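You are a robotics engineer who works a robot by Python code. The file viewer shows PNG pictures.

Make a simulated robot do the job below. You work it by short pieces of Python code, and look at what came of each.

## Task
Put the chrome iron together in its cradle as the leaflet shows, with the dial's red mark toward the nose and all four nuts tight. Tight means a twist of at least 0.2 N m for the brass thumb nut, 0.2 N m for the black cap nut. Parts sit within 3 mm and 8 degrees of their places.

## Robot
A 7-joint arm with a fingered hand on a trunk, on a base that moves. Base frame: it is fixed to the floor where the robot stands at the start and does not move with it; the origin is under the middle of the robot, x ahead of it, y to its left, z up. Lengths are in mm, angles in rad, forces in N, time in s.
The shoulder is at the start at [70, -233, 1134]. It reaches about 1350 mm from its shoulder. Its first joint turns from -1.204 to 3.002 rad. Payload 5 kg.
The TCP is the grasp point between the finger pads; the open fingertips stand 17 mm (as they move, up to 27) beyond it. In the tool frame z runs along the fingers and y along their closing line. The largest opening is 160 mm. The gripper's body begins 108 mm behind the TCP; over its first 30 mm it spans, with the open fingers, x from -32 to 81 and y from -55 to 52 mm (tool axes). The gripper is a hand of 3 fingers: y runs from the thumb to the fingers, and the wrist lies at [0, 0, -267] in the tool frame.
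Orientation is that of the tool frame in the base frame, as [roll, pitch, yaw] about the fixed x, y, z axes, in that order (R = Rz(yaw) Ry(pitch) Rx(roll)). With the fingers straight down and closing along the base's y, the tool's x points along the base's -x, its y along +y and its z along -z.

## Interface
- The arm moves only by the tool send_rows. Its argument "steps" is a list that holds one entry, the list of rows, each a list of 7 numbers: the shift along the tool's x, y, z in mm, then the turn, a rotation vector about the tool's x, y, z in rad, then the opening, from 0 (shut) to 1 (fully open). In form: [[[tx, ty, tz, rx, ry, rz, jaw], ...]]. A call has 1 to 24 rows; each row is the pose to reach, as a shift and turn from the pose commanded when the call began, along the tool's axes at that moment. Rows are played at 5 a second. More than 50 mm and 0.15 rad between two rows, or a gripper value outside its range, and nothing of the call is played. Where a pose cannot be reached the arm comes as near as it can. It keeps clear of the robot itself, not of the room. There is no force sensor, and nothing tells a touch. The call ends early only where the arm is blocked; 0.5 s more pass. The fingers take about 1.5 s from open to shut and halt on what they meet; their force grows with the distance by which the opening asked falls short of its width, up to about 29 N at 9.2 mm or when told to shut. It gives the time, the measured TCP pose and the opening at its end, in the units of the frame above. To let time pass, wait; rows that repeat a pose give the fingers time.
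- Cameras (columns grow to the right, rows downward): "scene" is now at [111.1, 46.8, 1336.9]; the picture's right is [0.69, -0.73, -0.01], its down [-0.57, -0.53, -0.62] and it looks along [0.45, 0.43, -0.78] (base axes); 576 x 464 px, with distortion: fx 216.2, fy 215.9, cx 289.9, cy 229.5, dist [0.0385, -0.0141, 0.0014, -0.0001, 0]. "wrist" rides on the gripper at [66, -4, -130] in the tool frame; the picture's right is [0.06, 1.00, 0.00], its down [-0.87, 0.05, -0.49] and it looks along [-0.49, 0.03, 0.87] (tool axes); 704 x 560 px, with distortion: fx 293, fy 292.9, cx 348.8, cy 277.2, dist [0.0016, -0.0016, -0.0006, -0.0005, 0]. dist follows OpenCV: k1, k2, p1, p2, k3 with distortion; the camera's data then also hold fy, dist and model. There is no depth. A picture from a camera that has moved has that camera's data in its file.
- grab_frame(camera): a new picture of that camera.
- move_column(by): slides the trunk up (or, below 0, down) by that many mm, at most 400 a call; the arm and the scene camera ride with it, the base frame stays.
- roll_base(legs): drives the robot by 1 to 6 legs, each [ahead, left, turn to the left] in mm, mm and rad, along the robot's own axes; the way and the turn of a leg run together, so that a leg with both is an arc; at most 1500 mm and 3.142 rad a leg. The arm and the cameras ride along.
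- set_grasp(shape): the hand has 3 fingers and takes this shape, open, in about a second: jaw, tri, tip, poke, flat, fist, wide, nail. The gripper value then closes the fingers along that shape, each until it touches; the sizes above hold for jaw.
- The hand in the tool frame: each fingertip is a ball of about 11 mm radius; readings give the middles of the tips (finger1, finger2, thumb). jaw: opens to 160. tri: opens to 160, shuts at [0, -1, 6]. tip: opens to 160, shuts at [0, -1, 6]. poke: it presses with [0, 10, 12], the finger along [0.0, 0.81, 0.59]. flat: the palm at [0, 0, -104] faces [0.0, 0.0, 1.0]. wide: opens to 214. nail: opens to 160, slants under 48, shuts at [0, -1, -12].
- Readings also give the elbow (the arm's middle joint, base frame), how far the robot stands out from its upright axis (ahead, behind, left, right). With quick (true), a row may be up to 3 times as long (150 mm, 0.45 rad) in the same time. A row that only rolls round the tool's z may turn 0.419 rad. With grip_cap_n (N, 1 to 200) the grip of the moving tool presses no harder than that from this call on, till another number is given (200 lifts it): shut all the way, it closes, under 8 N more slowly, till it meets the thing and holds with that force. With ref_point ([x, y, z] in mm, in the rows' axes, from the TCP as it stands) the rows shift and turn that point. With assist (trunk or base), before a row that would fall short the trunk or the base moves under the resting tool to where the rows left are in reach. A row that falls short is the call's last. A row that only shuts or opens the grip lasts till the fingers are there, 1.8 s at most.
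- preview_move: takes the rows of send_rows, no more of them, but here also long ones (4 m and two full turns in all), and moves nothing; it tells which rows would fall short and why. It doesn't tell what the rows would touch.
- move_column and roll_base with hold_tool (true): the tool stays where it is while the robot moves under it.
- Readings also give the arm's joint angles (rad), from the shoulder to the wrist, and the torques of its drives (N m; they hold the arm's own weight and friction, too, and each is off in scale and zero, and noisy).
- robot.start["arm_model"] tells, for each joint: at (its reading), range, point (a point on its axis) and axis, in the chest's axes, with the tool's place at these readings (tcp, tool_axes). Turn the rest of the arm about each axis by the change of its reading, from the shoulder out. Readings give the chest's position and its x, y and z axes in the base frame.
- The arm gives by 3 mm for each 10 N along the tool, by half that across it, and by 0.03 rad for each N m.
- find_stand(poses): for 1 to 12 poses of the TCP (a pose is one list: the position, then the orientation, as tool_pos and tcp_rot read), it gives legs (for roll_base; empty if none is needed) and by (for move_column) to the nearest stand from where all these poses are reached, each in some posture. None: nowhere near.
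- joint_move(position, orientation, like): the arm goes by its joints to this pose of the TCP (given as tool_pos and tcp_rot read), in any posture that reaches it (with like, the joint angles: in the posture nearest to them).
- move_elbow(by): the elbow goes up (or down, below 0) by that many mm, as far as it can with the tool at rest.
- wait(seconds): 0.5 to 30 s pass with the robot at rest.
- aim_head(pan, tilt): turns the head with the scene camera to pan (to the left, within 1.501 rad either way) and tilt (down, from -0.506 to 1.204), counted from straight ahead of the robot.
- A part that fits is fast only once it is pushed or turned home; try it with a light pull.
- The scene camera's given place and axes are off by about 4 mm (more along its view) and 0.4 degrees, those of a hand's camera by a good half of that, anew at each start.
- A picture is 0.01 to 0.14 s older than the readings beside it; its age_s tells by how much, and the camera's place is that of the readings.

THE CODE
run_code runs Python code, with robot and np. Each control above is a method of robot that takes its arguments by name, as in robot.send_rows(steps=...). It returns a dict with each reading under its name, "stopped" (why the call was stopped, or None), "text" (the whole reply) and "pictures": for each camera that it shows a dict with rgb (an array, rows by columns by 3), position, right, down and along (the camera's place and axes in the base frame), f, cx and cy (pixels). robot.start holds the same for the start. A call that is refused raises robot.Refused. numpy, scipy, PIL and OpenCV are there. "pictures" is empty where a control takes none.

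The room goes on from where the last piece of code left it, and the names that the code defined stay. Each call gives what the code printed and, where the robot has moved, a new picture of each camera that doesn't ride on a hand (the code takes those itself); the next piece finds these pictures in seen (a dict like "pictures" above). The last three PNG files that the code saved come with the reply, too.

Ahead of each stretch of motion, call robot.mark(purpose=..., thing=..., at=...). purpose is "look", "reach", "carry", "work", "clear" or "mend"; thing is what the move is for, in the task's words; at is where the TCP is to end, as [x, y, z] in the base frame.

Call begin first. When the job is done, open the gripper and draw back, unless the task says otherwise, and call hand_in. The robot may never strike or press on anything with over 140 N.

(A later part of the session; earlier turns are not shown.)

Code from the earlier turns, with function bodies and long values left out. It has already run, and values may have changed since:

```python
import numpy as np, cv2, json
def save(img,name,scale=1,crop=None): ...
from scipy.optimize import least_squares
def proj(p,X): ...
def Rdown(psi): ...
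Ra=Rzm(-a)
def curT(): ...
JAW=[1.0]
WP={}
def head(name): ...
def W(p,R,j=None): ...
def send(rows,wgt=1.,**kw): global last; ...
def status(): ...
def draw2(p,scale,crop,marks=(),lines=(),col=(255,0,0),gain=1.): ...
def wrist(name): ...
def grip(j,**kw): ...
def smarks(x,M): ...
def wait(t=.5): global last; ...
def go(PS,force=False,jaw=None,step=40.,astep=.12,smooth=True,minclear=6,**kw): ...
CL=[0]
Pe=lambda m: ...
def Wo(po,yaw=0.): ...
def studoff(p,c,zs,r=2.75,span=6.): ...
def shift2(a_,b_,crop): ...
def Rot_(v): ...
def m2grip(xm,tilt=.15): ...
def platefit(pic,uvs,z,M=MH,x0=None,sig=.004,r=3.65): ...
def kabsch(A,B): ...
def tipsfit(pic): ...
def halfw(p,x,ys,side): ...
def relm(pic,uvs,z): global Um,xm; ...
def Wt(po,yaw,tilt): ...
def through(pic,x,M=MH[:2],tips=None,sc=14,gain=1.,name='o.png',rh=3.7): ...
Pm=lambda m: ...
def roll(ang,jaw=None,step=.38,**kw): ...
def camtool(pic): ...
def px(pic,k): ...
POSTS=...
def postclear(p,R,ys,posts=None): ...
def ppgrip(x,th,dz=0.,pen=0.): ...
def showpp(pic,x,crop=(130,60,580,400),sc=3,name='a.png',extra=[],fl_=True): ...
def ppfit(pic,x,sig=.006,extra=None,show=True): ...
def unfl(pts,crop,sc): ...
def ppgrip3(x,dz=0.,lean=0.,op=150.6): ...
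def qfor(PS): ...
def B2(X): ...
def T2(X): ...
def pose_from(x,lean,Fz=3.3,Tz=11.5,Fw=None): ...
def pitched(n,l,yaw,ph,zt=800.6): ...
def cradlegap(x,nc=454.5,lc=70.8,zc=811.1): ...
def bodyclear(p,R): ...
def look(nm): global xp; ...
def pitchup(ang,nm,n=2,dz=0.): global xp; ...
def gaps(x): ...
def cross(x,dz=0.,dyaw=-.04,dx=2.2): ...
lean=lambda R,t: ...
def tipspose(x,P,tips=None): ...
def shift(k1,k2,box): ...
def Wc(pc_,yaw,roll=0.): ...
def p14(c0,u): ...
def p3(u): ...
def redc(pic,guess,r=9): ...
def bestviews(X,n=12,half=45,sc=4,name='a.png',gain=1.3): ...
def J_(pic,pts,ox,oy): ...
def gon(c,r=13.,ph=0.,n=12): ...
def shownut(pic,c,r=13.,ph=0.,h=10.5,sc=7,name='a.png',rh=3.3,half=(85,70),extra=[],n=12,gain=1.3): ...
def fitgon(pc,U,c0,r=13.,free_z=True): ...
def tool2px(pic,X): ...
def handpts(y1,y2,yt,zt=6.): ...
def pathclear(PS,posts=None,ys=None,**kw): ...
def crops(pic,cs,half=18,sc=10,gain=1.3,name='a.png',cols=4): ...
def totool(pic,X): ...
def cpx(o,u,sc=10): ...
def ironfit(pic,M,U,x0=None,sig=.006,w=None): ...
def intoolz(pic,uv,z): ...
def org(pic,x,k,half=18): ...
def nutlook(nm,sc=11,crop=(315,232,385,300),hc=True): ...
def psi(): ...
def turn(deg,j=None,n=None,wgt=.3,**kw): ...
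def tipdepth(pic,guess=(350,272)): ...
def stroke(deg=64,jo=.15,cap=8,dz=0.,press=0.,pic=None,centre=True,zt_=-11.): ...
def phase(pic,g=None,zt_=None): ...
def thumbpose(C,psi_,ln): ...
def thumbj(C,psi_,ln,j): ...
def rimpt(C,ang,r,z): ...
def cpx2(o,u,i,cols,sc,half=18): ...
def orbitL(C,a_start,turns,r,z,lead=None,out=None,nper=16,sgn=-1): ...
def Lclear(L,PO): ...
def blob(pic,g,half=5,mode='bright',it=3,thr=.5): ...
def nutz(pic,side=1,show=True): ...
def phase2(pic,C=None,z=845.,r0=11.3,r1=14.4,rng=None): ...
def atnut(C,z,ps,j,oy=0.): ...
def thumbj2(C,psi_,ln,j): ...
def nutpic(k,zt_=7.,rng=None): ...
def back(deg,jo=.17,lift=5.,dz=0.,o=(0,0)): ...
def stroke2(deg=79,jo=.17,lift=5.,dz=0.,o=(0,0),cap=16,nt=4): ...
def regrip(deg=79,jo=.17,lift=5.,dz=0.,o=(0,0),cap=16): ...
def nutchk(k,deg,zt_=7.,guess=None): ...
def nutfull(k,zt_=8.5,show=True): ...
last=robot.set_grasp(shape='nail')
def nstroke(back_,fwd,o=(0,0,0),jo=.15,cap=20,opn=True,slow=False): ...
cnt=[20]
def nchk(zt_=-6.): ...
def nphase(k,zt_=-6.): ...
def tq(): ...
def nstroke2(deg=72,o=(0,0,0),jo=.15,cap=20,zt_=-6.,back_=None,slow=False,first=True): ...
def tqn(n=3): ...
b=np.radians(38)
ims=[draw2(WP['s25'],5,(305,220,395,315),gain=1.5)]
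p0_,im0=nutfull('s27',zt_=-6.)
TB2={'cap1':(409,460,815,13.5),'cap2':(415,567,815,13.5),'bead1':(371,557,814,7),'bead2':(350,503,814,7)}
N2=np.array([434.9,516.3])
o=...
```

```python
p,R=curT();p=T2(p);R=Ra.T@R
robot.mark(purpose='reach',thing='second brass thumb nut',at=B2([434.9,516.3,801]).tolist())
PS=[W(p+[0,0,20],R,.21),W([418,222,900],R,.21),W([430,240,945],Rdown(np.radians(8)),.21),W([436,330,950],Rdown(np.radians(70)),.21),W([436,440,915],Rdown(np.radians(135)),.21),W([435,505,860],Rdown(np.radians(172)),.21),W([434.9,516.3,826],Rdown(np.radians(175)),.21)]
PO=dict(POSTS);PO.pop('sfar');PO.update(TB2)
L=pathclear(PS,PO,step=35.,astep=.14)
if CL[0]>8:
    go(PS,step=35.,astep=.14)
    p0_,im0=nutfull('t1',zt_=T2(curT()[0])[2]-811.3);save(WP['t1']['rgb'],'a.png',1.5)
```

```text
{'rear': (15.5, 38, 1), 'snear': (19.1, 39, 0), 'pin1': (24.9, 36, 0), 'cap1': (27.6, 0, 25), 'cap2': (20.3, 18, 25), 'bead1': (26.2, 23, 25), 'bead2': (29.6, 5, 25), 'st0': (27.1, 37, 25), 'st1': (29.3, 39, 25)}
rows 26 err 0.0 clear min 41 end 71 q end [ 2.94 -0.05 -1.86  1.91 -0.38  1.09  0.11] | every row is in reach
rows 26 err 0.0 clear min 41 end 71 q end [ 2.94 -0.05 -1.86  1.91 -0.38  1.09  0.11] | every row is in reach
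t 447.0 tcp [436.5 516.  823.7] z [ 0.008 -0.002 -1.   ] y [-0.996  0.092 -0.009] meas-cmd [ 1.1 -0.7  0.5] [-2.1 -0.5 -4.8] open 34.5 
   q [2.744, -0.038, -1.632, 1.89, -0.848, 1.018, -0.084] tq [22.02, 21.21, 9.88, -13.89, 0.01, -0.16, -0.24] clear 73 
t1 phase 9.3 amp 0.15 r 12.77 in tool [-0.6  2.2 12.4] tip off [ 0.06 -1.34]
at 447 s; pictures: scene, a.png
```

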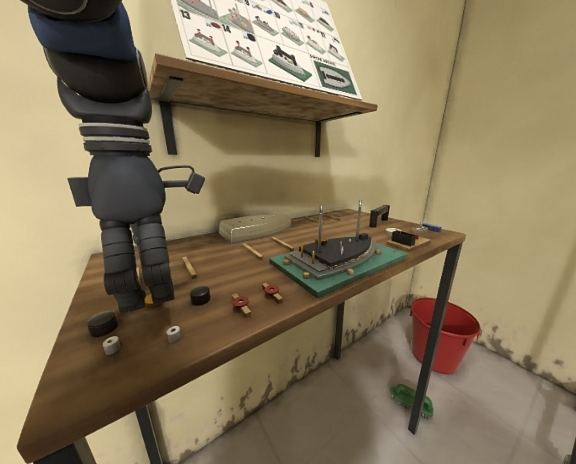

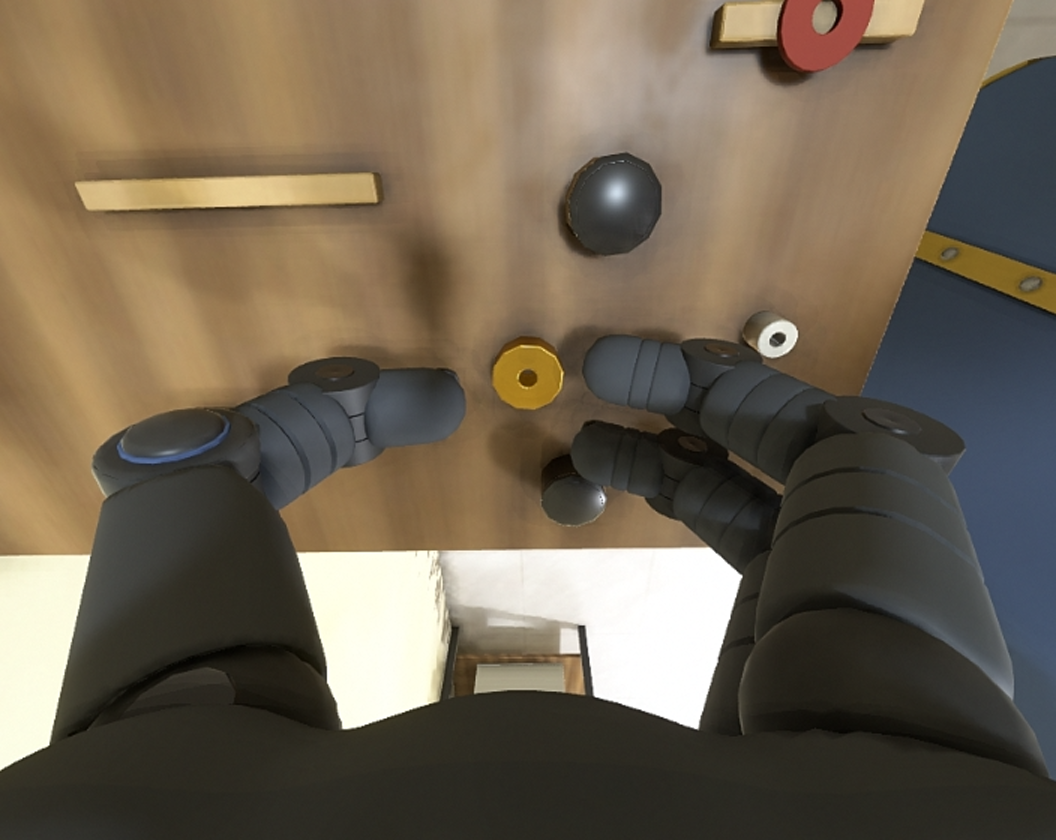

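```python
h=head('h40');u=np.round(proj(h,B2([400,221,840]))).astype(int);hi=draw2(h,14,(u[0]-34,u[1]-22,u[0]+34,u[1]+22),gain=1.5)
send([[-.4,.8,10,0,0,0,.21],[-.6,1.2,19,0,0,0,.21],[-.6,1.2,22.7,0,0,0,.21]]);status()
p0_,im0=nutfull('t2',zt_=-10.3)
grip(0,grip_cap_n=5);wait(.5);status()
robot.mark(purpose='carry',thing='second brass thumb nut',at=B2([355.8,221.8,840]).tolist())
send([[0,0,-z,0,0,0,0.] for z in(6,14,24,34)]);status();print(last['fingertips'])
wrist('t3');save(np.hstack([im0,draw2(WP['t3'],6,(310,230,390,302),gain=1.5)]),'a.png');save(hi,'b.png')
```

```text
t 448.1 tcp [435.3 518.1 799.7] z [ 0.008 -0.003 -1.   ] y [-0.996  0.092 -0.009] meas-cmd [ 0.6  0.7 -0.5] [-2.5 -0.2 -3.9] open 34.5 
   q [2.716, -0.044, -1.625, 1.922, -0.841, 0.972, -0.056] tq [23.0, 20.61, 9.95, -13.89, -0.09, -0.08, -0.16] clear 71 
t2 phase 9.7 amp 0.15 r 12.78 in tool [  0.1   0.8 -10.3] tip off [ 0.47 -1.09]
opening 12.1 tips [[14.6, 15.9, -10.6], [-15.3, 14.8, -12.0], [0.7, -21.2, -13.1]]
450.3 opening 12.0 tips [[14.6, 15.9, -10.6], [-14.8, 13.4, -12.3], [0.7, -21.2, -13.1]] tq [23.51, 21.7, 9.69, -13.49, 0.03, -0.01, -0.02] [435.4 518.6 799.8]
t 450.3 tcp [435.4 518.6 799.8] z [ 0.008 -0.003 -1.   ] y [-0.996  0.092 -0.009] meas-cmd [ 0.4  1.  -0.3] [-2.2 -0.2 -3.4] open 12.0 
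   q [2.716, -0.044, -1.625, 1.922, -0.841, 0.974, -0.056] tq [23.51, 21.7, 9.69, -13.49, 0.03, -0.01, -0.02] clear 72 
t 451.5 tcp [434.5 517.7 834.7] z [ 0.008 -0.003 -1.   ] y [-0.996  0.092 -0.009] meas-cmd [-0.1  0.1  0.5] [-2.3 -0.1 -3.3] open 11.5 
   q [2.758, -0.031, -1.63, 1.878, -0.85, 1.04, -0.091] tq [21.75, 20.64, 9.26, -15.08, 0.03, -0.04, -0.11] clear 73 
[[15.0, 16.6, -11.5], [-14.8, 13.4, -12.3], [0.7, -21.2, -13.1]]
at 451 s; pictures: scene, a.png, b.png
```

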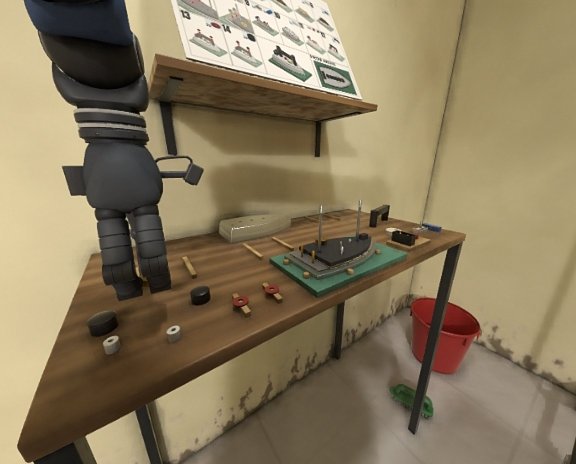

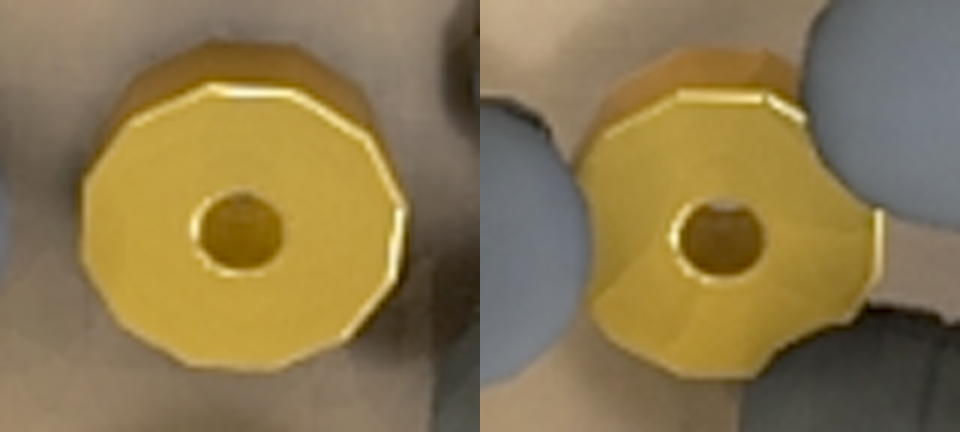

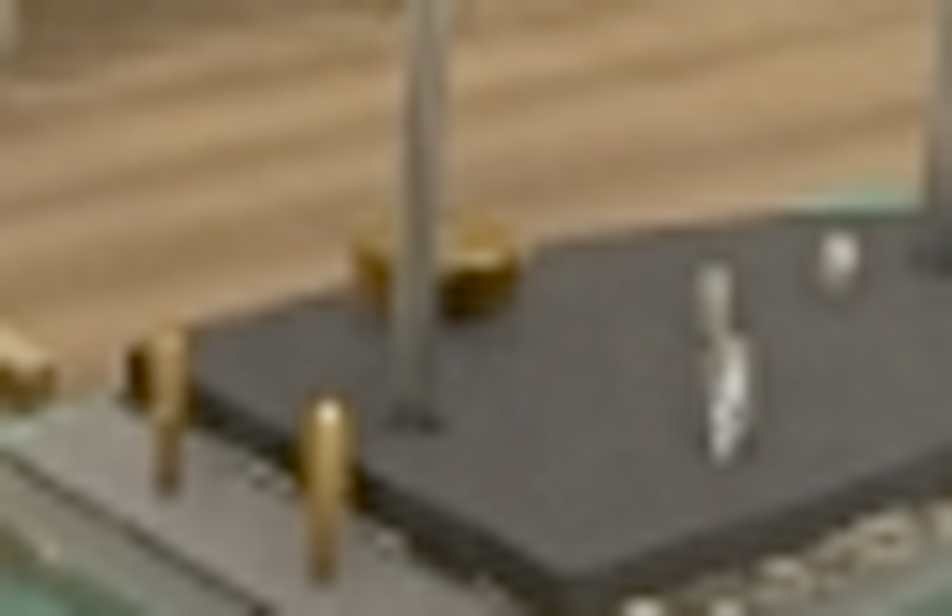

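```python
h=WP['h40'];u=np.round(proj(h,B2([400,221,840]))).astype(int)
cc=lambda z:B2(np.c_[411.3+13*np.cos(np.arange(25)*np.pi/12),222+13*np.sin(np.arange(25)*np.pi/12),np.full(25,z)])
save(draw2(h,14,(u[0]-34,u[1]-22,u[0]+34,u[1]+22),gain=1.5,lines=[cc(831.2),cc(842)],marks=[B2(x) for x in([383,195,840.5],[383,169,840.5],[355.5,222,844],[355.5,222,831.2],[383,252.2,831.2],[383,146,831.2])]),'b.png')
Rn=Rdown(np.radians(186))
PS=[W([430,500,870],Rdown(np.radians(176))),W([400,380,935],Rdown(np.radians(180))),W([362,260,945],Rdown(np.radians(184))),W([355.8,222,925],Rn),W([355.8,221.8,870],Rn),W([355.8,221.8,856],Rn)]
PO=dict(POSTS);PO.update(TB2)
L=pathclear(PS,PO,step=35.,astep=.14,ys=(16,16,21))
```

```text
{'rear': (11.2, 39, 11), 'sfar': (18.7, 39, 12), 'snear': (19.2, 36, 12), 'pin1': (28.0, 36, 12)}
rows 13 err 0.0 clear min 62 end 127 q end [ 2.86  0.25 -2.12  1.97 -0.86  1.08 -0.81] | every row is in reach
at 451 s; pictures: scene, b.png
```

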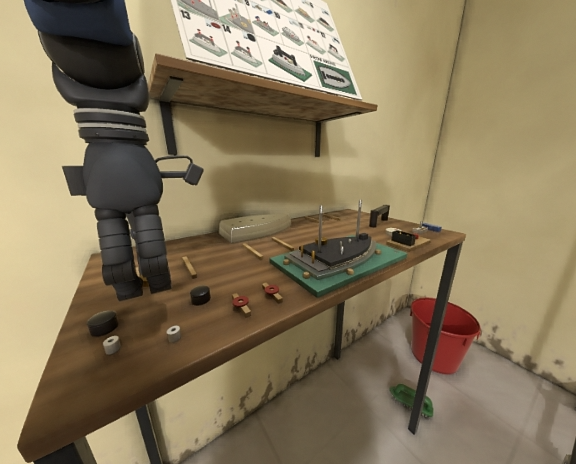

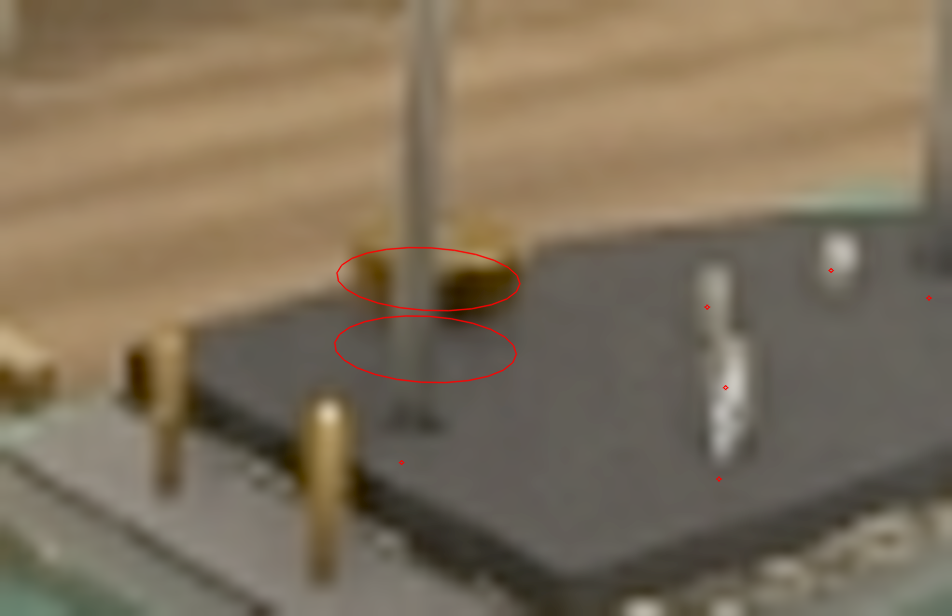

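```python
go(PS,step=35.,astep=.14)
wrist('t4');print(last['fingertips']);save(WP['t4']['rgb'],'b.png',1.5)
x0=np.r_[383.1,252.2,831,0,0,-.003]
ks=['rt','sn','sf','p1','p2','ft','fb','snb']
OG={k:org('t4',x0,k) for k in ks};print(OG)
ks=[k for k in ks if 0<OG[k][0]<660 and 0<OG[k][1]<520]
crops('t4',[OG[k]+18 for k in ks],cols=4,sc=10)
```

```text
rows 13 err 0.0 clear min 62 end 127 q end [ 2.86  0.25 -2.12  1.97 -0.86  1.08 -0.81] | every row is in reach
t 454.6 tcp [355.9 222.6 854.4] z [ 0.002 -0.001 -1.   ] y [-0.994 -0.108 -0.002] meas-cmd [-0.   0.9 -1. ] [-3.1 -1.5 -0.1] open 11.8 
   q [2.726, 0.293, -1.93, 1.943, -1.136, 1.021, -0.915] tq [30.06, 5.16, 10.58, -13.76, 0.09, -0.15, 0.05] clear 126 
[[15.0, 16.6, -11.5], [-14.8, 13.4, -12.3], [0.7, -21.2, -13.1]]
{'rt': array([236, 392]), 'sn': array([331, 233]), 'sf': array([225, 216]), 'p1': array([285, 172]), 'p2': array([291, 113]), 'ft': array([247,  -6]), 'fb': array([299,  54]), 'snb': array([331, 224])}
at 455 s; pictures: scene, b.png, a.png
```

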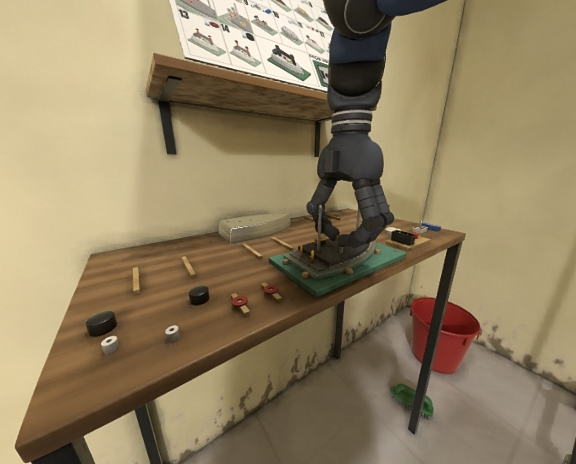

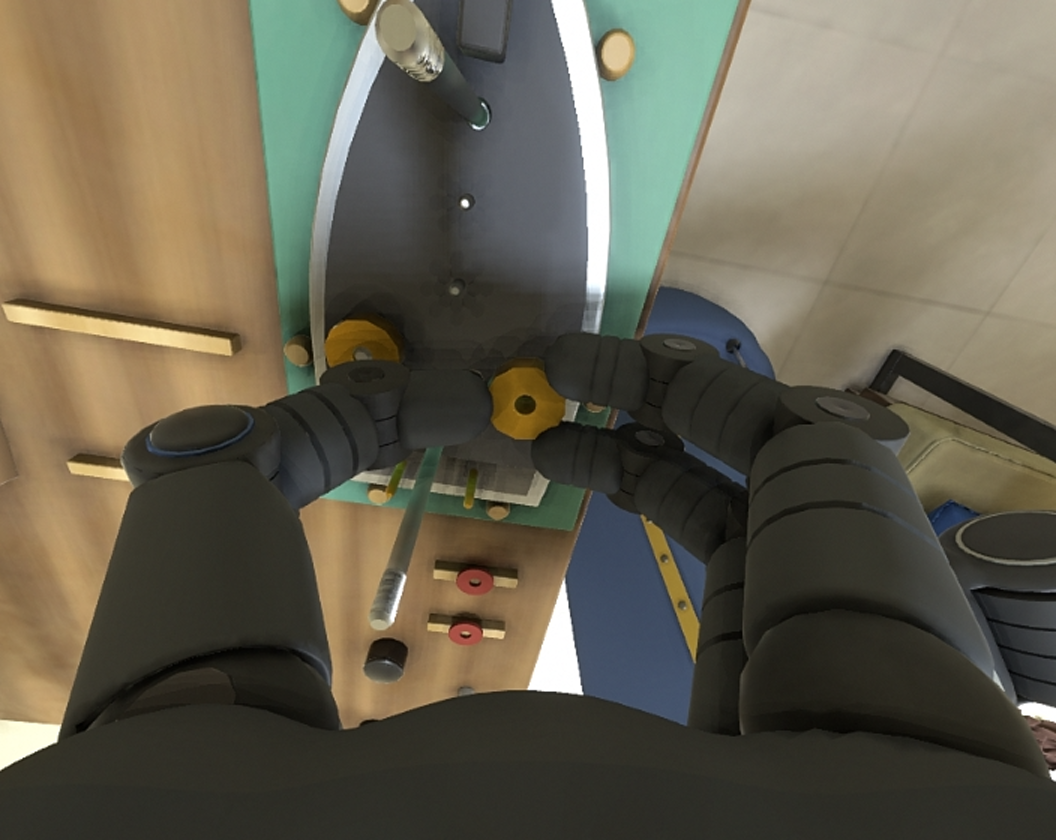

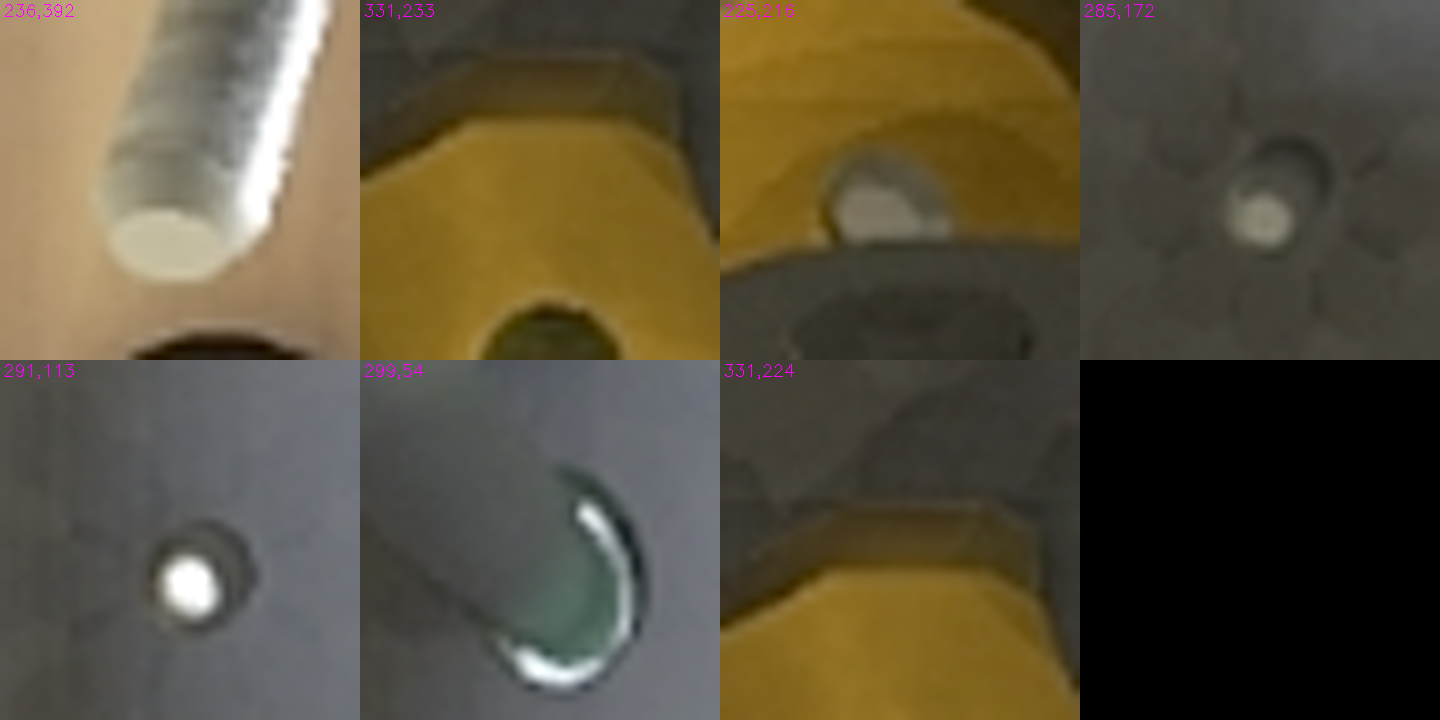

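```python
OBS={}
def addobs(pic,org_,uu,cols,sc):
    OBS.setdefault(pic,{})
    for i,(k,o) in enumerate(org_.items()):
        if k in uu: OBS[pic][k]=cpx2(np.array(o),uu[k],i,cols,sc)
addobs('o1',{'rt':(16,220),'ft':(205,413),'rb':(134,155),'p1':(187,249),'p2':(208,281),'sf':(206,199)},{'rt':(262,233),'ft':(617,207),'p1':(204,624),'p2':(598,619),'sf':(1022,601)},3,11)
addobs('o6',{'rt':(295,201),'rb':(313,147),'sn':(239,179),'snb':(245,172),'sf':(333,224)},{'rt':(238,207),'rb':(607,172),'sn':(1004,212),'snb':(205,598),'sf':(618,604)},3,11)
addobs('s16',{'rt':(250,235),'rb':(294,158),'sn':(222,205),'sf':(329,236),'p2':(260,296),'ft':(208,460),'fb':(257,314),'tf':(343,112),'tn':(269,86)},{'rt':(224,156),'rb':(538,170),'sn':(912,175),'sf':(215,534),'p2':(546,548),'ft':(942,549),'fb':(180,914),'tf':(571,876),'tn':(911,874)},3,10)
addobs('t4',{k:OG[k] for k in ks},{'rt':(168,246),'sf':(875,215),'p1':(1261,220),'p2':(188,587),'fb':(563,577)},4,10)
print(org('s16',x0,'tn'))
im=np.hstack([draw2(WP['t4'],12,c,gain=1.3) for c in((245,0,285,40),(295,310,335,350),(240,305,280,345),(330,250,370,290))]);save(im,'a.png')
```

```text
[270  87]
at 455 s; pictures: a.png
```

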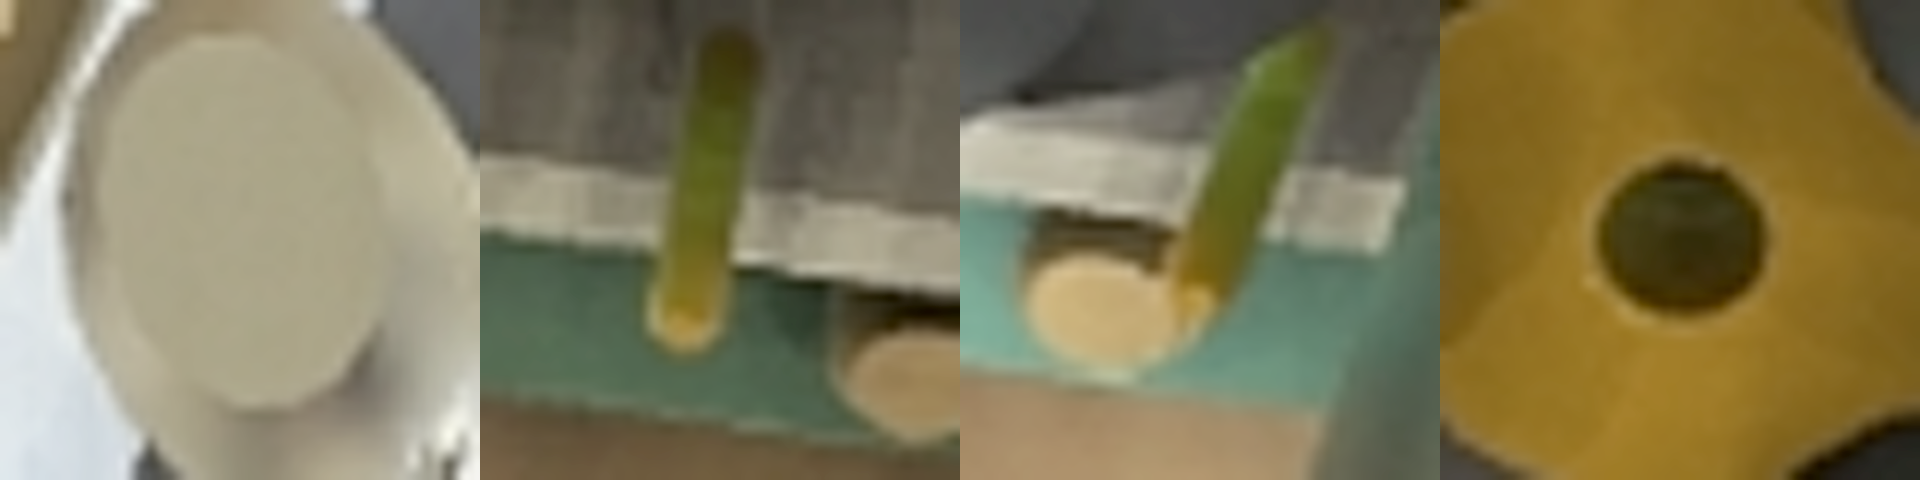

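```python
OBS['t4']['ft']=cpx(np.array([245,0]),(240,220),12);OBS['t4']['tn']=cpx(np.array([295,310]),(686-480,328),12);OBS['t4']['tf']=cpx(np.array([240,305]),(1190-960,312),12)
hole=cpx(np.array([330,250]),(1683-1440,239),12)
def bundle(pics,show=True):
    x0=np.r_[383.1,252.2,831,0,0,-.003];pcs={k:camtool(k) for k in pics}
    def model(v):
        M={'rt':(0,0,90.4+v[0]),'ft':(0,-106,90.4+v[0]),'sn':(-28,-30,13+v[1]),'sf':(28,-30,13+v[1]),'rb':(v[2],v[3],0),'snb':(-28+v[2],-30+v[3],0),'fb':(v[4],-106+v[3],0),'sfb':(28+v[2],-30+v[3],0),
           'p1':(.46*v[2]+.54*v[4],-57+v[3]+v[5],9+v[6]),'p2':(.22*v[2]+.78*v[4],-83+v[3]+v[5],9+v[6]),'tf':(16+v[7]+v[10],27.3+v[8],14.5+v[9]),'tn':(-16+v[7]-v[10],27.3+v[8],14.5+v[9])};return M
    def f(z):
        v=z[:11];M=model(v);r=[v/np.array([2,1,.7,.7,.7,.5,1,1,2,2,.7])]
        for i,k in enumerate(pics):
            x=x0+z[11+6*i:17+6*i];kk=list(OBS[k]);w=np.array([{'rb':.4,'snb':.4,'fb':.4}.get(a_,1.) for a_ in kk]);X=smarks(x,np.array([M[a_] for a_ in kk],float));d=np.linalg.norm(X-pcs[k]['position'],axis=1)
            r+=[((proj(pcs[k],X)-np.array([OBS[k][a_] for a_ in kk]))*(w*np.clip(d/140,0,1))[:,None]).ravel()/.3,(x-x0)/np.array([3,3,1.5,.007,.007,.012])]
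        return np.concatenate(r)
    o=least_squares(f,np.zeros(11+6*len(pics)));M=model(o.x[:11]);XS={k:x0+o.x[11+6*i:17+6*i] for i,k in enumerate(pics)}
    if show:
        print({k:np.round(v,1).tolist() for k,v in M.items()},'cost %.1f'%o.cost)
        for k in pics: kk=list(OBS[k]);print(k,XS[k].round(3),dict(zip(kk,(proj(pcs[k],smarks(XS[k],np.array([M[a_] for a_ in kk],float)))-np.array([OBS[k][a_] for a_ in kk])).round(1).tolist())))
    return M,XS
M_,XS=bundle(['o1','o6','s16','t4']);P=WP['t4']
s_=(smarks(XS['t4'],[M_['sn']])[0]-P['tp'])@P['tR'];ax=P['tR'].T@(smarks(XS['t4'],[(0,0,1)])[0]-smarks(XS['t4'],[(0,0,0)])[0]);print('stud in tool',s_,ax,'hole',intoolz('t4',hole,-10.3))
```

```text
{'rt': [0.0, 0.0, 89.4], 'ft': [0.0, -106.0, 89.4], 'sn': [-28.0, -30.0, 13.0], 'sf': [28.0, -30.0, 13.0], 'rb': [-0.5, 0.2, 0.0], 'snb': [-28.5, -29.8, 0.0], 'fb': [-1.0, -105.8, 0.0], 'sfb': [27.5, -29.8, 0.0], 'p1': [-0.8, -56.8, 9.6], 'p2': [-0.9, -82.8, 9.6], 'tf': [16.4, 27.5, 15.5], 'tn': [-15.4, 27.5, 15.5]} cost 30.3
o1 [383.353 250.843 831.179  -0.001  -0.004   0.   ] {'rt': [0.0, 0.1], 'ft': [-0.0, -0.1], 'p1': [-0.1, 0.2], 'p2': [-0.1, 0.3], 'sf': [0.1, -0.4]}
o6 [382.595 252.633 832.901  -0.001   0.002   0.012] {'rt': [-0.0, 0.1], 'rb': [-0.5, 1.9], 'sn': [-0.0, -0.4], 'snb': [0.0, 0.7], 'sf': [0.1, -0.1]}
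s16 [383.378 253.422 832.374  -0.001   0.003   0.002] {'rt': [0.8, -0.2], 'rb': [1.0, -1.2], 'sn': [0.1, 0.9], 'sf': [-0.2, -0.0], 'p2': [0.2, -0.4], 'ft': [-0.4, 0.1], 'fb': [0.7, -1.3], 'tf': [-0.0, -0.1], 'tn': [-0.2, -0.0]}
t4 [383.517 253.088 833.578  -0.002  -0.004  -0.007] {'rt': [0.1, -0.0], 'sf': [0.2, 0.3], 'p1': [0.3, 0.1], 'p2': [-0.1, -0.1], 'fb': [-0.8, -0.1], 'ft': [-0.1, -0.1], 'tn': [-0.4, 0.3], 'tf': [-0.0, -0.5]}
stud in tool [-0.752  0.581  7.844] [-0.002  0.002 -1.   ] hole [  0.441   1.163 -10.3  ]
at 455 s; pictures: none, as the robot has not moved
```

```python
send([[-1.3,-.6,3,0,0,0,0.],[-1.3,-.6,7,0,0,0,0.],[-1.3,-.6,11,0,0,0,0.],[-1.3,-.6,14,0,0,0,0.]]);status();print(last['fingertips'])
wrist('t5');save(np.hstack([draw2(WP[k],7,(305,228,395,308),gain=1.7) for k in('t4','t5')]),'a.png')
```

```text
t 455.7 tcp [356.  222.8 839.7] z [ 0.002 -0.001 -1.   ] y [-0.994 -0.108 -0.002] meas-cmd [-0.4 -0.3 -1.6] [-3.1 -1.3 -0.1] open 11.8 
   q [2.705, 0.298, -1.918, 1.965, -1.126, 0.995, -0.887] tq [31.45, 4.24, 11.99, -13.78, -0.06, -0.04, -0.09] clear 112 
[[15.0, 16.6, -11.5], [-14.8, 13.4, -12.3], [0.7, -21.2, -13.1]]
at 456 s; pictures: scene, a.png
```

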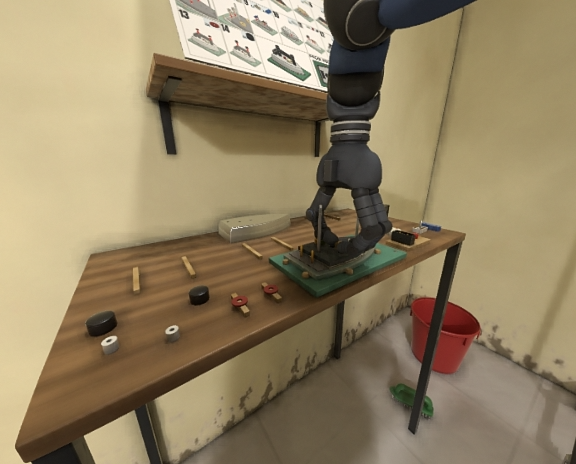

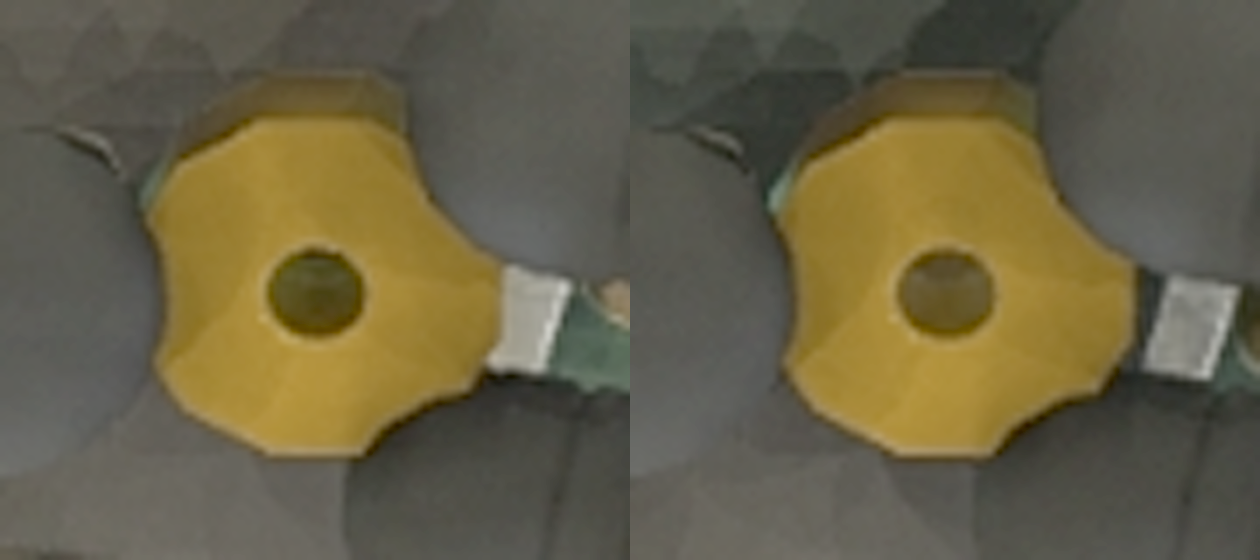

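```python
robot.mark(purpose='work',thing='second brass thumb nut',at=B2([356,222.8,838]).tolist())
f=np.radians(61);us=np.linspace(0,1,9)[1:]
send([[0,0,1.5,0,0,0,0.]]+[[0,0,1.5+2*u,0,0,float(f*u),0.] for u in us],wgt=.4,grip_cap_n=8);status();print(last['fingertips'],psi())
wrist('t6');save(np.hstack([draw2(WP[k],7,(305,228,395,308),gain=1.7) for k in('t5','t6')]),'a.png');save(WP['t6']['rgb'],'b.png',1.5)
```

```text
t 458.3 tcp [356.6 222.  836.9] z [ 0.002  0.009 -1.   ] y [-0.575  0.818  0.007] meas-cmd [ 0.3 -1.1 -0.8] [ 7.  -1.4 -1.4] open 10.7 
   q [2.618, 0.319, -1.812, 1.957, -1.255, 0.955, 0.15] tq [33.15, 2.84, 11.98, -12.79, -0.02, -0.12, -0.08] clear 109 
[[15.3, 15.5, -12.8], [-15.1, 14.2, -11.5], [0.7, -21.2, -13.1]] 125.1016177467123
at 458 s; pictures: scene, a.png, b.png
```

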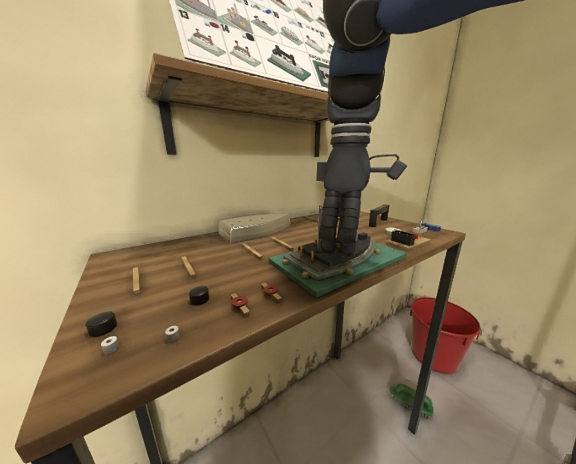

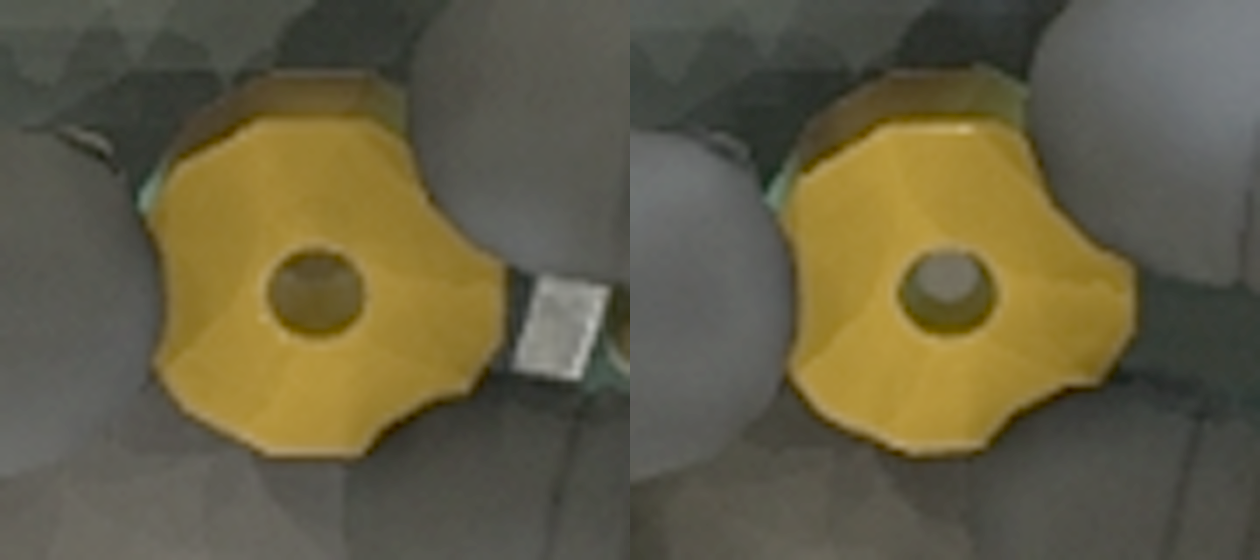

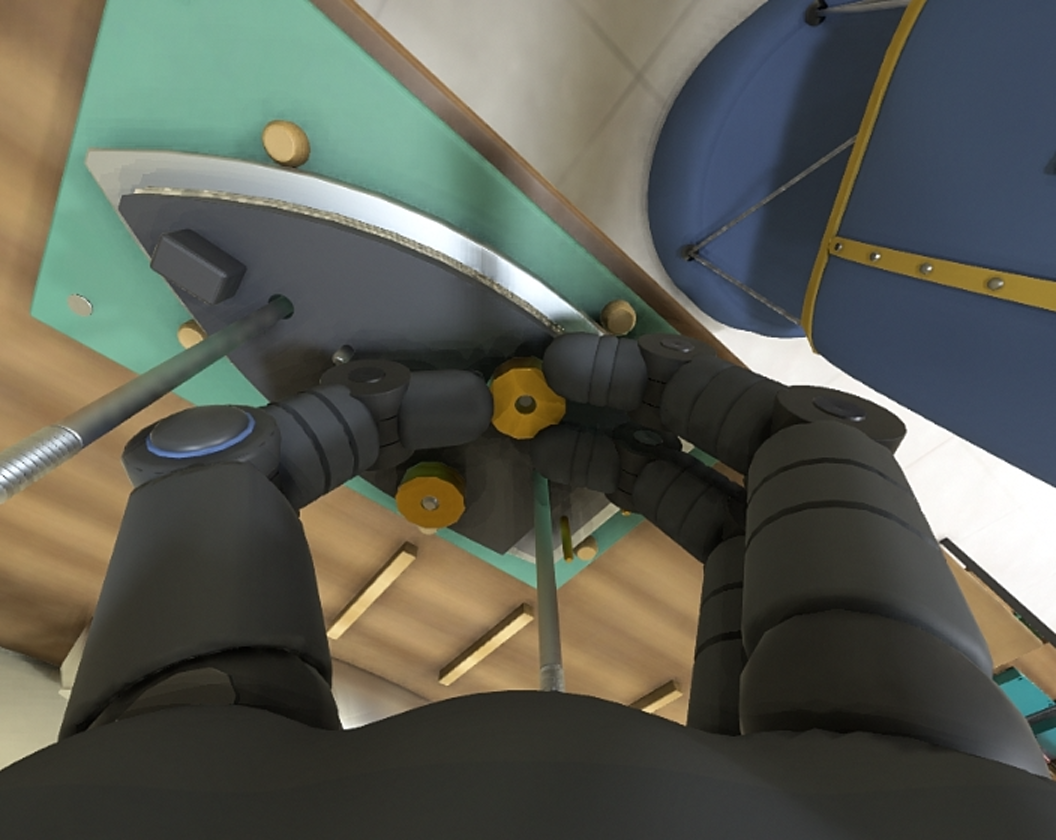

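```python
save(draw2(WP['t6'],10,(250,295,330,365),gain=1.7),'b.png')
def nphase(k,zt_=-6.):
    wrist(k);pc=camtool(k);P=WP[k];im=P['rgb'].astype(float);g=tool2px(k,np.array([0,1,zt_]));ps=psi();u=np.round(g).astype(int)
    try:
        for it in range(4):
            u=np.round(g).astype(int);s_=im[u[1]-11:u[1]+12,u[0]-11:u[0]+12];yy,xx=np.mgrid[-11:12,-11:12];sat=(s_[...,0]-s_[...,2])/(s_[...,0]+1);br=s_[...,0];rr=np.hypot(xx-(g-u)[0],yy-(g-u)[1])
            ring=(rr>8.5)&(rr<10.5);w=np.maximum(np.clip((np.median(sat[ring])*.8-sat)/.12,0,1),np.clip((np.median(br[ring])*.75-br)/15,0,1))*(rr<(10 if it<2 else 8.5));g=u+[(w*xx).sum()/w.sum(),(w*yy).sum()/w.sum()]
        c_=intoolz(k,g,zt_);C=T2(P['tp']+P['tR']@c_);ph=phase2(k,C,rng=ps+np.r_[np.arange(72,135,2.),np.arange(228,290,2.)])
    except Exception as e: ph=(np.nan,0);c_=np.zeros(3)
    return (ph[0]-ps)%30,c_,ph[1],draw2(WP[k],5,(u[0]-36,u[1]-36,u[0]+36,u[1]+32),gain=1.5)
def nstroke2(deg=72,o=(0,0,0),jo=.15,cap=20,zt_=-6.,back_=None,slow=False,pre=0.):
    b=np.radians(deg if back_ is None else back_);f=np.radians(deg);rows=[];o=list(o)
    if JAW[0]<jo: rows.append([0,0,0,0,0,0,jo])
    z0=min(o[2],0)
    if z0<0: rows.append([0,0,z0,0,0,-.12,jo])
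    if b>.15:
        n=int(np.ceil((b-.1-(.12 if z0<0 else 0))/.4))
        for u in np.linspace(.12 if z0<0 else 0,b-.1,n+1)[1:]: rows.append([0,0,z0,0,0,-u,jo])
    rows+=[o+[0,0,-b,jo],o+[0,0,-b,0.]]
    send([list(map(float,r)) for r in rows],wgt=.3,grip_cap_n=cap)
    k='s%d'%cnt[0];cnt[0]+=1;A=nphase(k+'a',zt_);tA=last['fingertips'];tqa=tq()
    us=[.2,.48,.78,1] if not slow else [.1,.25,.42,.59,.76,.9,1]
    send([[0,0,0,0,0,float(f*u),0.] for u in us],wgt=.2)
    B=nphase(k+'b',zt_);lag=(B[0]-A[0]+5)%30-5
    print(k,'t',last['clock'],'slip %.1f'%lag,'amp',A[2],B[2],'nut',A[1][:2].round(1),B[1][:2].round(1),'psi %.1f z %.1f'%(psi(),T2(curT()[0])[2]),'tq',tqa,tq(),'tips',[t[1] for t in tA],[t[1] for t in last['fingertips']],last['stopped'] or '')
    ims.append(np.vstack([A[3],B[3]]));return lag
cnt=[30];ims=[]
for i in range(3):
    lag=nstroke2(67,o=(0,0,-2.) if i==0 else (0,0,0),cap=12,zt_=-8.)
    if not abs(lag)<6:break
save(np.hstack(ims),'a.png')
```

```text
s30 t 462.9 slip -0.1 amp 0.16 0.15 nut [-0.9  1.5] [-0.7  1.6] psi 125.0 z 840.0 tq [ 0.07 -0.23 -0.04] [ 0.38 -0.45 -0.02] tips [16.5, 17.8, -21.2] [16.5, 16.6, -20.8] 
s31 t 467.2 slip 0.0 amp 0.17 0.14 nut [-1.2  0.1] [-1.3  0.5] psi 125.1 z 840.7 tq [ 0.28 -0.44  0.11] [ 1.08 -0.93 -0.11] tips [13.8, 15.5, -21.3] [13.8, 15.5, -19.9] 
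s32 t 471.8 slip 1.3 amp 0.14 0.13 nut [-2.1  0.3] [-1.7  1. ] psi 124.9 z 841.0 tq [ 0.29  0.01 -0.04] [ 1.19 -0.55 -0.23] tips [14.3, 17.1, -22.7] [13.2, 17.7, -20.0]
at 472 s; pictures: scene, b.png, a.png
```

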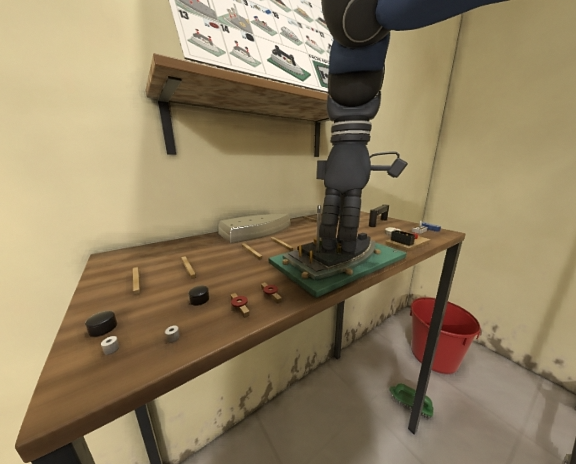

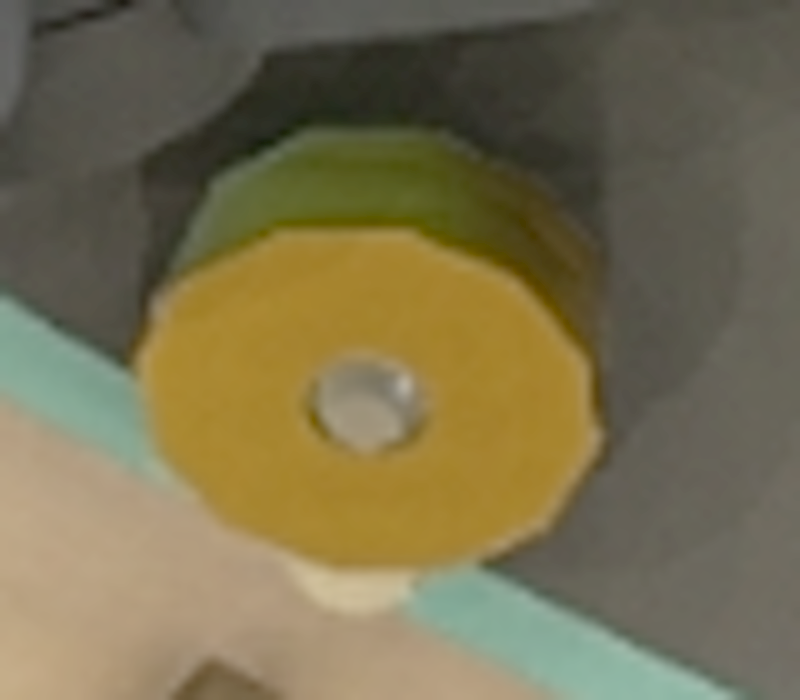

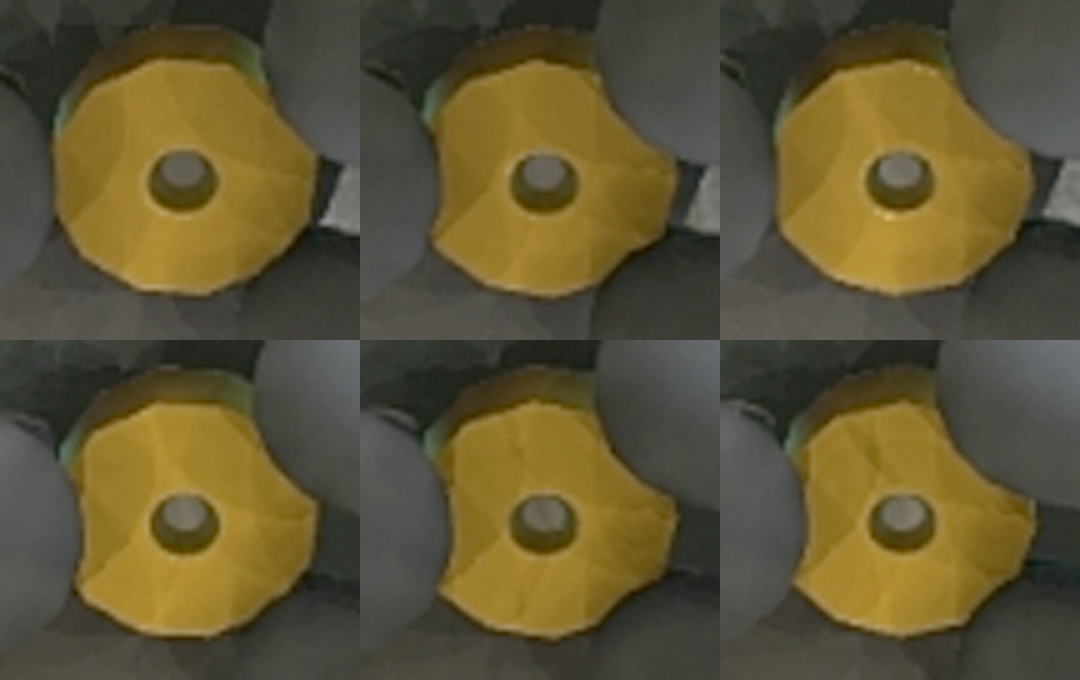

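```python
def tipoff(k,zt_):
    P=WP[k];im=P['rgb'].astype(float);g=tool2px(k,np.array([0,1,zt_]))
    for it in range(4):
        u=np.round(g).astype(int);s_=im[u[1]-11:u[1]+12,u[0]-11:u[0]+12];yy,xx=np.mgrid[-11:12,-11:12];sat=(s_[...,0]-s_[...,2])/(s_[...,0]+1);br=s_[...,0];rr=np.hypot(xx-(g-u)[0],yy-(g-u)[1])
        ring=(rr>8.5)&(rr<10.5);w=np.maximum(np.clip((np.median(sat[ring])*.8-sat)/.12,0,1),np.clip((np.median(br[ring])*.75-br)/15,0,1))*(rr<(10 if it<2 else 8.5));g=u+[(w*xx).sum()/w.sum(),(w*yy).sum()/w.sum()]
    b=s_[...,2];bb=np.percentile(b[rr<5],80);wb=np.clip((b/bb-.7)/.15,0,1)*(rr<7);return (u+[(wb*xx).sum()/wb.sum(),(wb*yy).sum()/wb.sum()]-g)[1],g
CO=[np.zeros(3)]
def strokes(n,deg=67,cap=12,zt_=-7.,dz=0.,lim=6):
    for i in range(n):
        o=CO[0]+[0,0,dz if i==0 else 0];lag=nstroke2(deg,o=o,cap=cap,zt_=zt_);k='s%d'%(cnt[0]-1)
        ta,g=tipoff(k+'a',zt_);tb=tipoff(k+'b',zt_)[0];c_=intoolz(k+'a',g,zt_);e=np.r_[np.clip(.6*(c_[:2]-[.3,1.]),-1,1),0]
        CO[0]=WP[k+'b']['tR'].T@WP[k+'a']['tR']@e if np.linalg.norm(e)>.5 else np.zeros(3)
        print('      tip %.2f %.2f'%(ta,tb),'next shift',CO[0].round(1))
        if not abs(lag)<lim or tq()[2]>.17 or last['stopped']:break
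for k in('s30a','s30b','s31a','s31b','s32a','s32b'):print(k,round(tipoff(k,-8)[0],2),end='; ')
CO[0]=WP['s32b']['tR'].T@WP['s32a']['tR']@np.array([-1.2,-.3,0]);ims=[]
strokes(5,dz=.5)
save(np.hstack(ims),'a.png')
```

```text
s30a -2.68; s30b -2.63; s31a -2.88; s31b -2.44; s32a -2.03; s32b -1.93; s33 t 476.7 slip 1.3 amp 0.16 0.14 nut [-0.8  0.2] [-0.7  0.4] psi 125.1 z 839.2 tq [ 0.22 -0.32 -0.03] [-0.41 -0.35 -0.17] tips [14.4, 15.1, -20.7] [14.4, 14.7, -20.7] 
      tip -1.84 -1.58 next shift [-0.7  0.4  0. ]
s34 t 481.3 slip 3.5 amp 0.16 0.16 nut [-0.6  1.2] [0.1 1.2] psi 124.6 z 839.3 tq [-0.07 -0.03 -0.25] [ 0.6   0.82 -0.22] tips [17.5, 15.7, -20.7] [17.5, 15.0, -20.5] 
      tip -1.72 -1.54 next shift [-0.1  0.6  0. ]
s35 t 486.0 slip 0.6 amp 0.18 0.16 nut [0.4 0.9] [0.4 0.3] psi 124.6 z 839.0 tq [ 0.29 -0.41 -0.04] [-0.14  0.46 -0.23] tips [16.6, 15.0, -19.8] [16.7, 14.4, -19.8] 
      tip -1.51 -1.53 next shift [0. 0. 0.]
s36 t 490.5 slip 2.3 amp 0.18 0.15 nut [0.7 0.9] [0.8 0.7] psi 125.1 z 839.9 tq [ 0.04 -0.56  0.04] [-0.14  0.67 -0.1 ] tips [16.9, 14.4, -20.6] [16.9, 12.2, -18.9] 
      tip -1.46 -1.32 next shift [0. 0. 0.]
s37 t 495.1 slip -0.1 amp 0.18 0.17 nut [1.  0.5] [0.9 0.2] psi 124.8 z 838.3 tq [ 0.28 -0.52  0.06] [ 0.28  0.75 -0.25] tips [16.9, 13.7, -21.2] [16.1, 13.7, -20.9] 
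      tip -1.32 -1.10 next shift [0. 0. 0.]
at 495 s; pictures: scene, a.png
```

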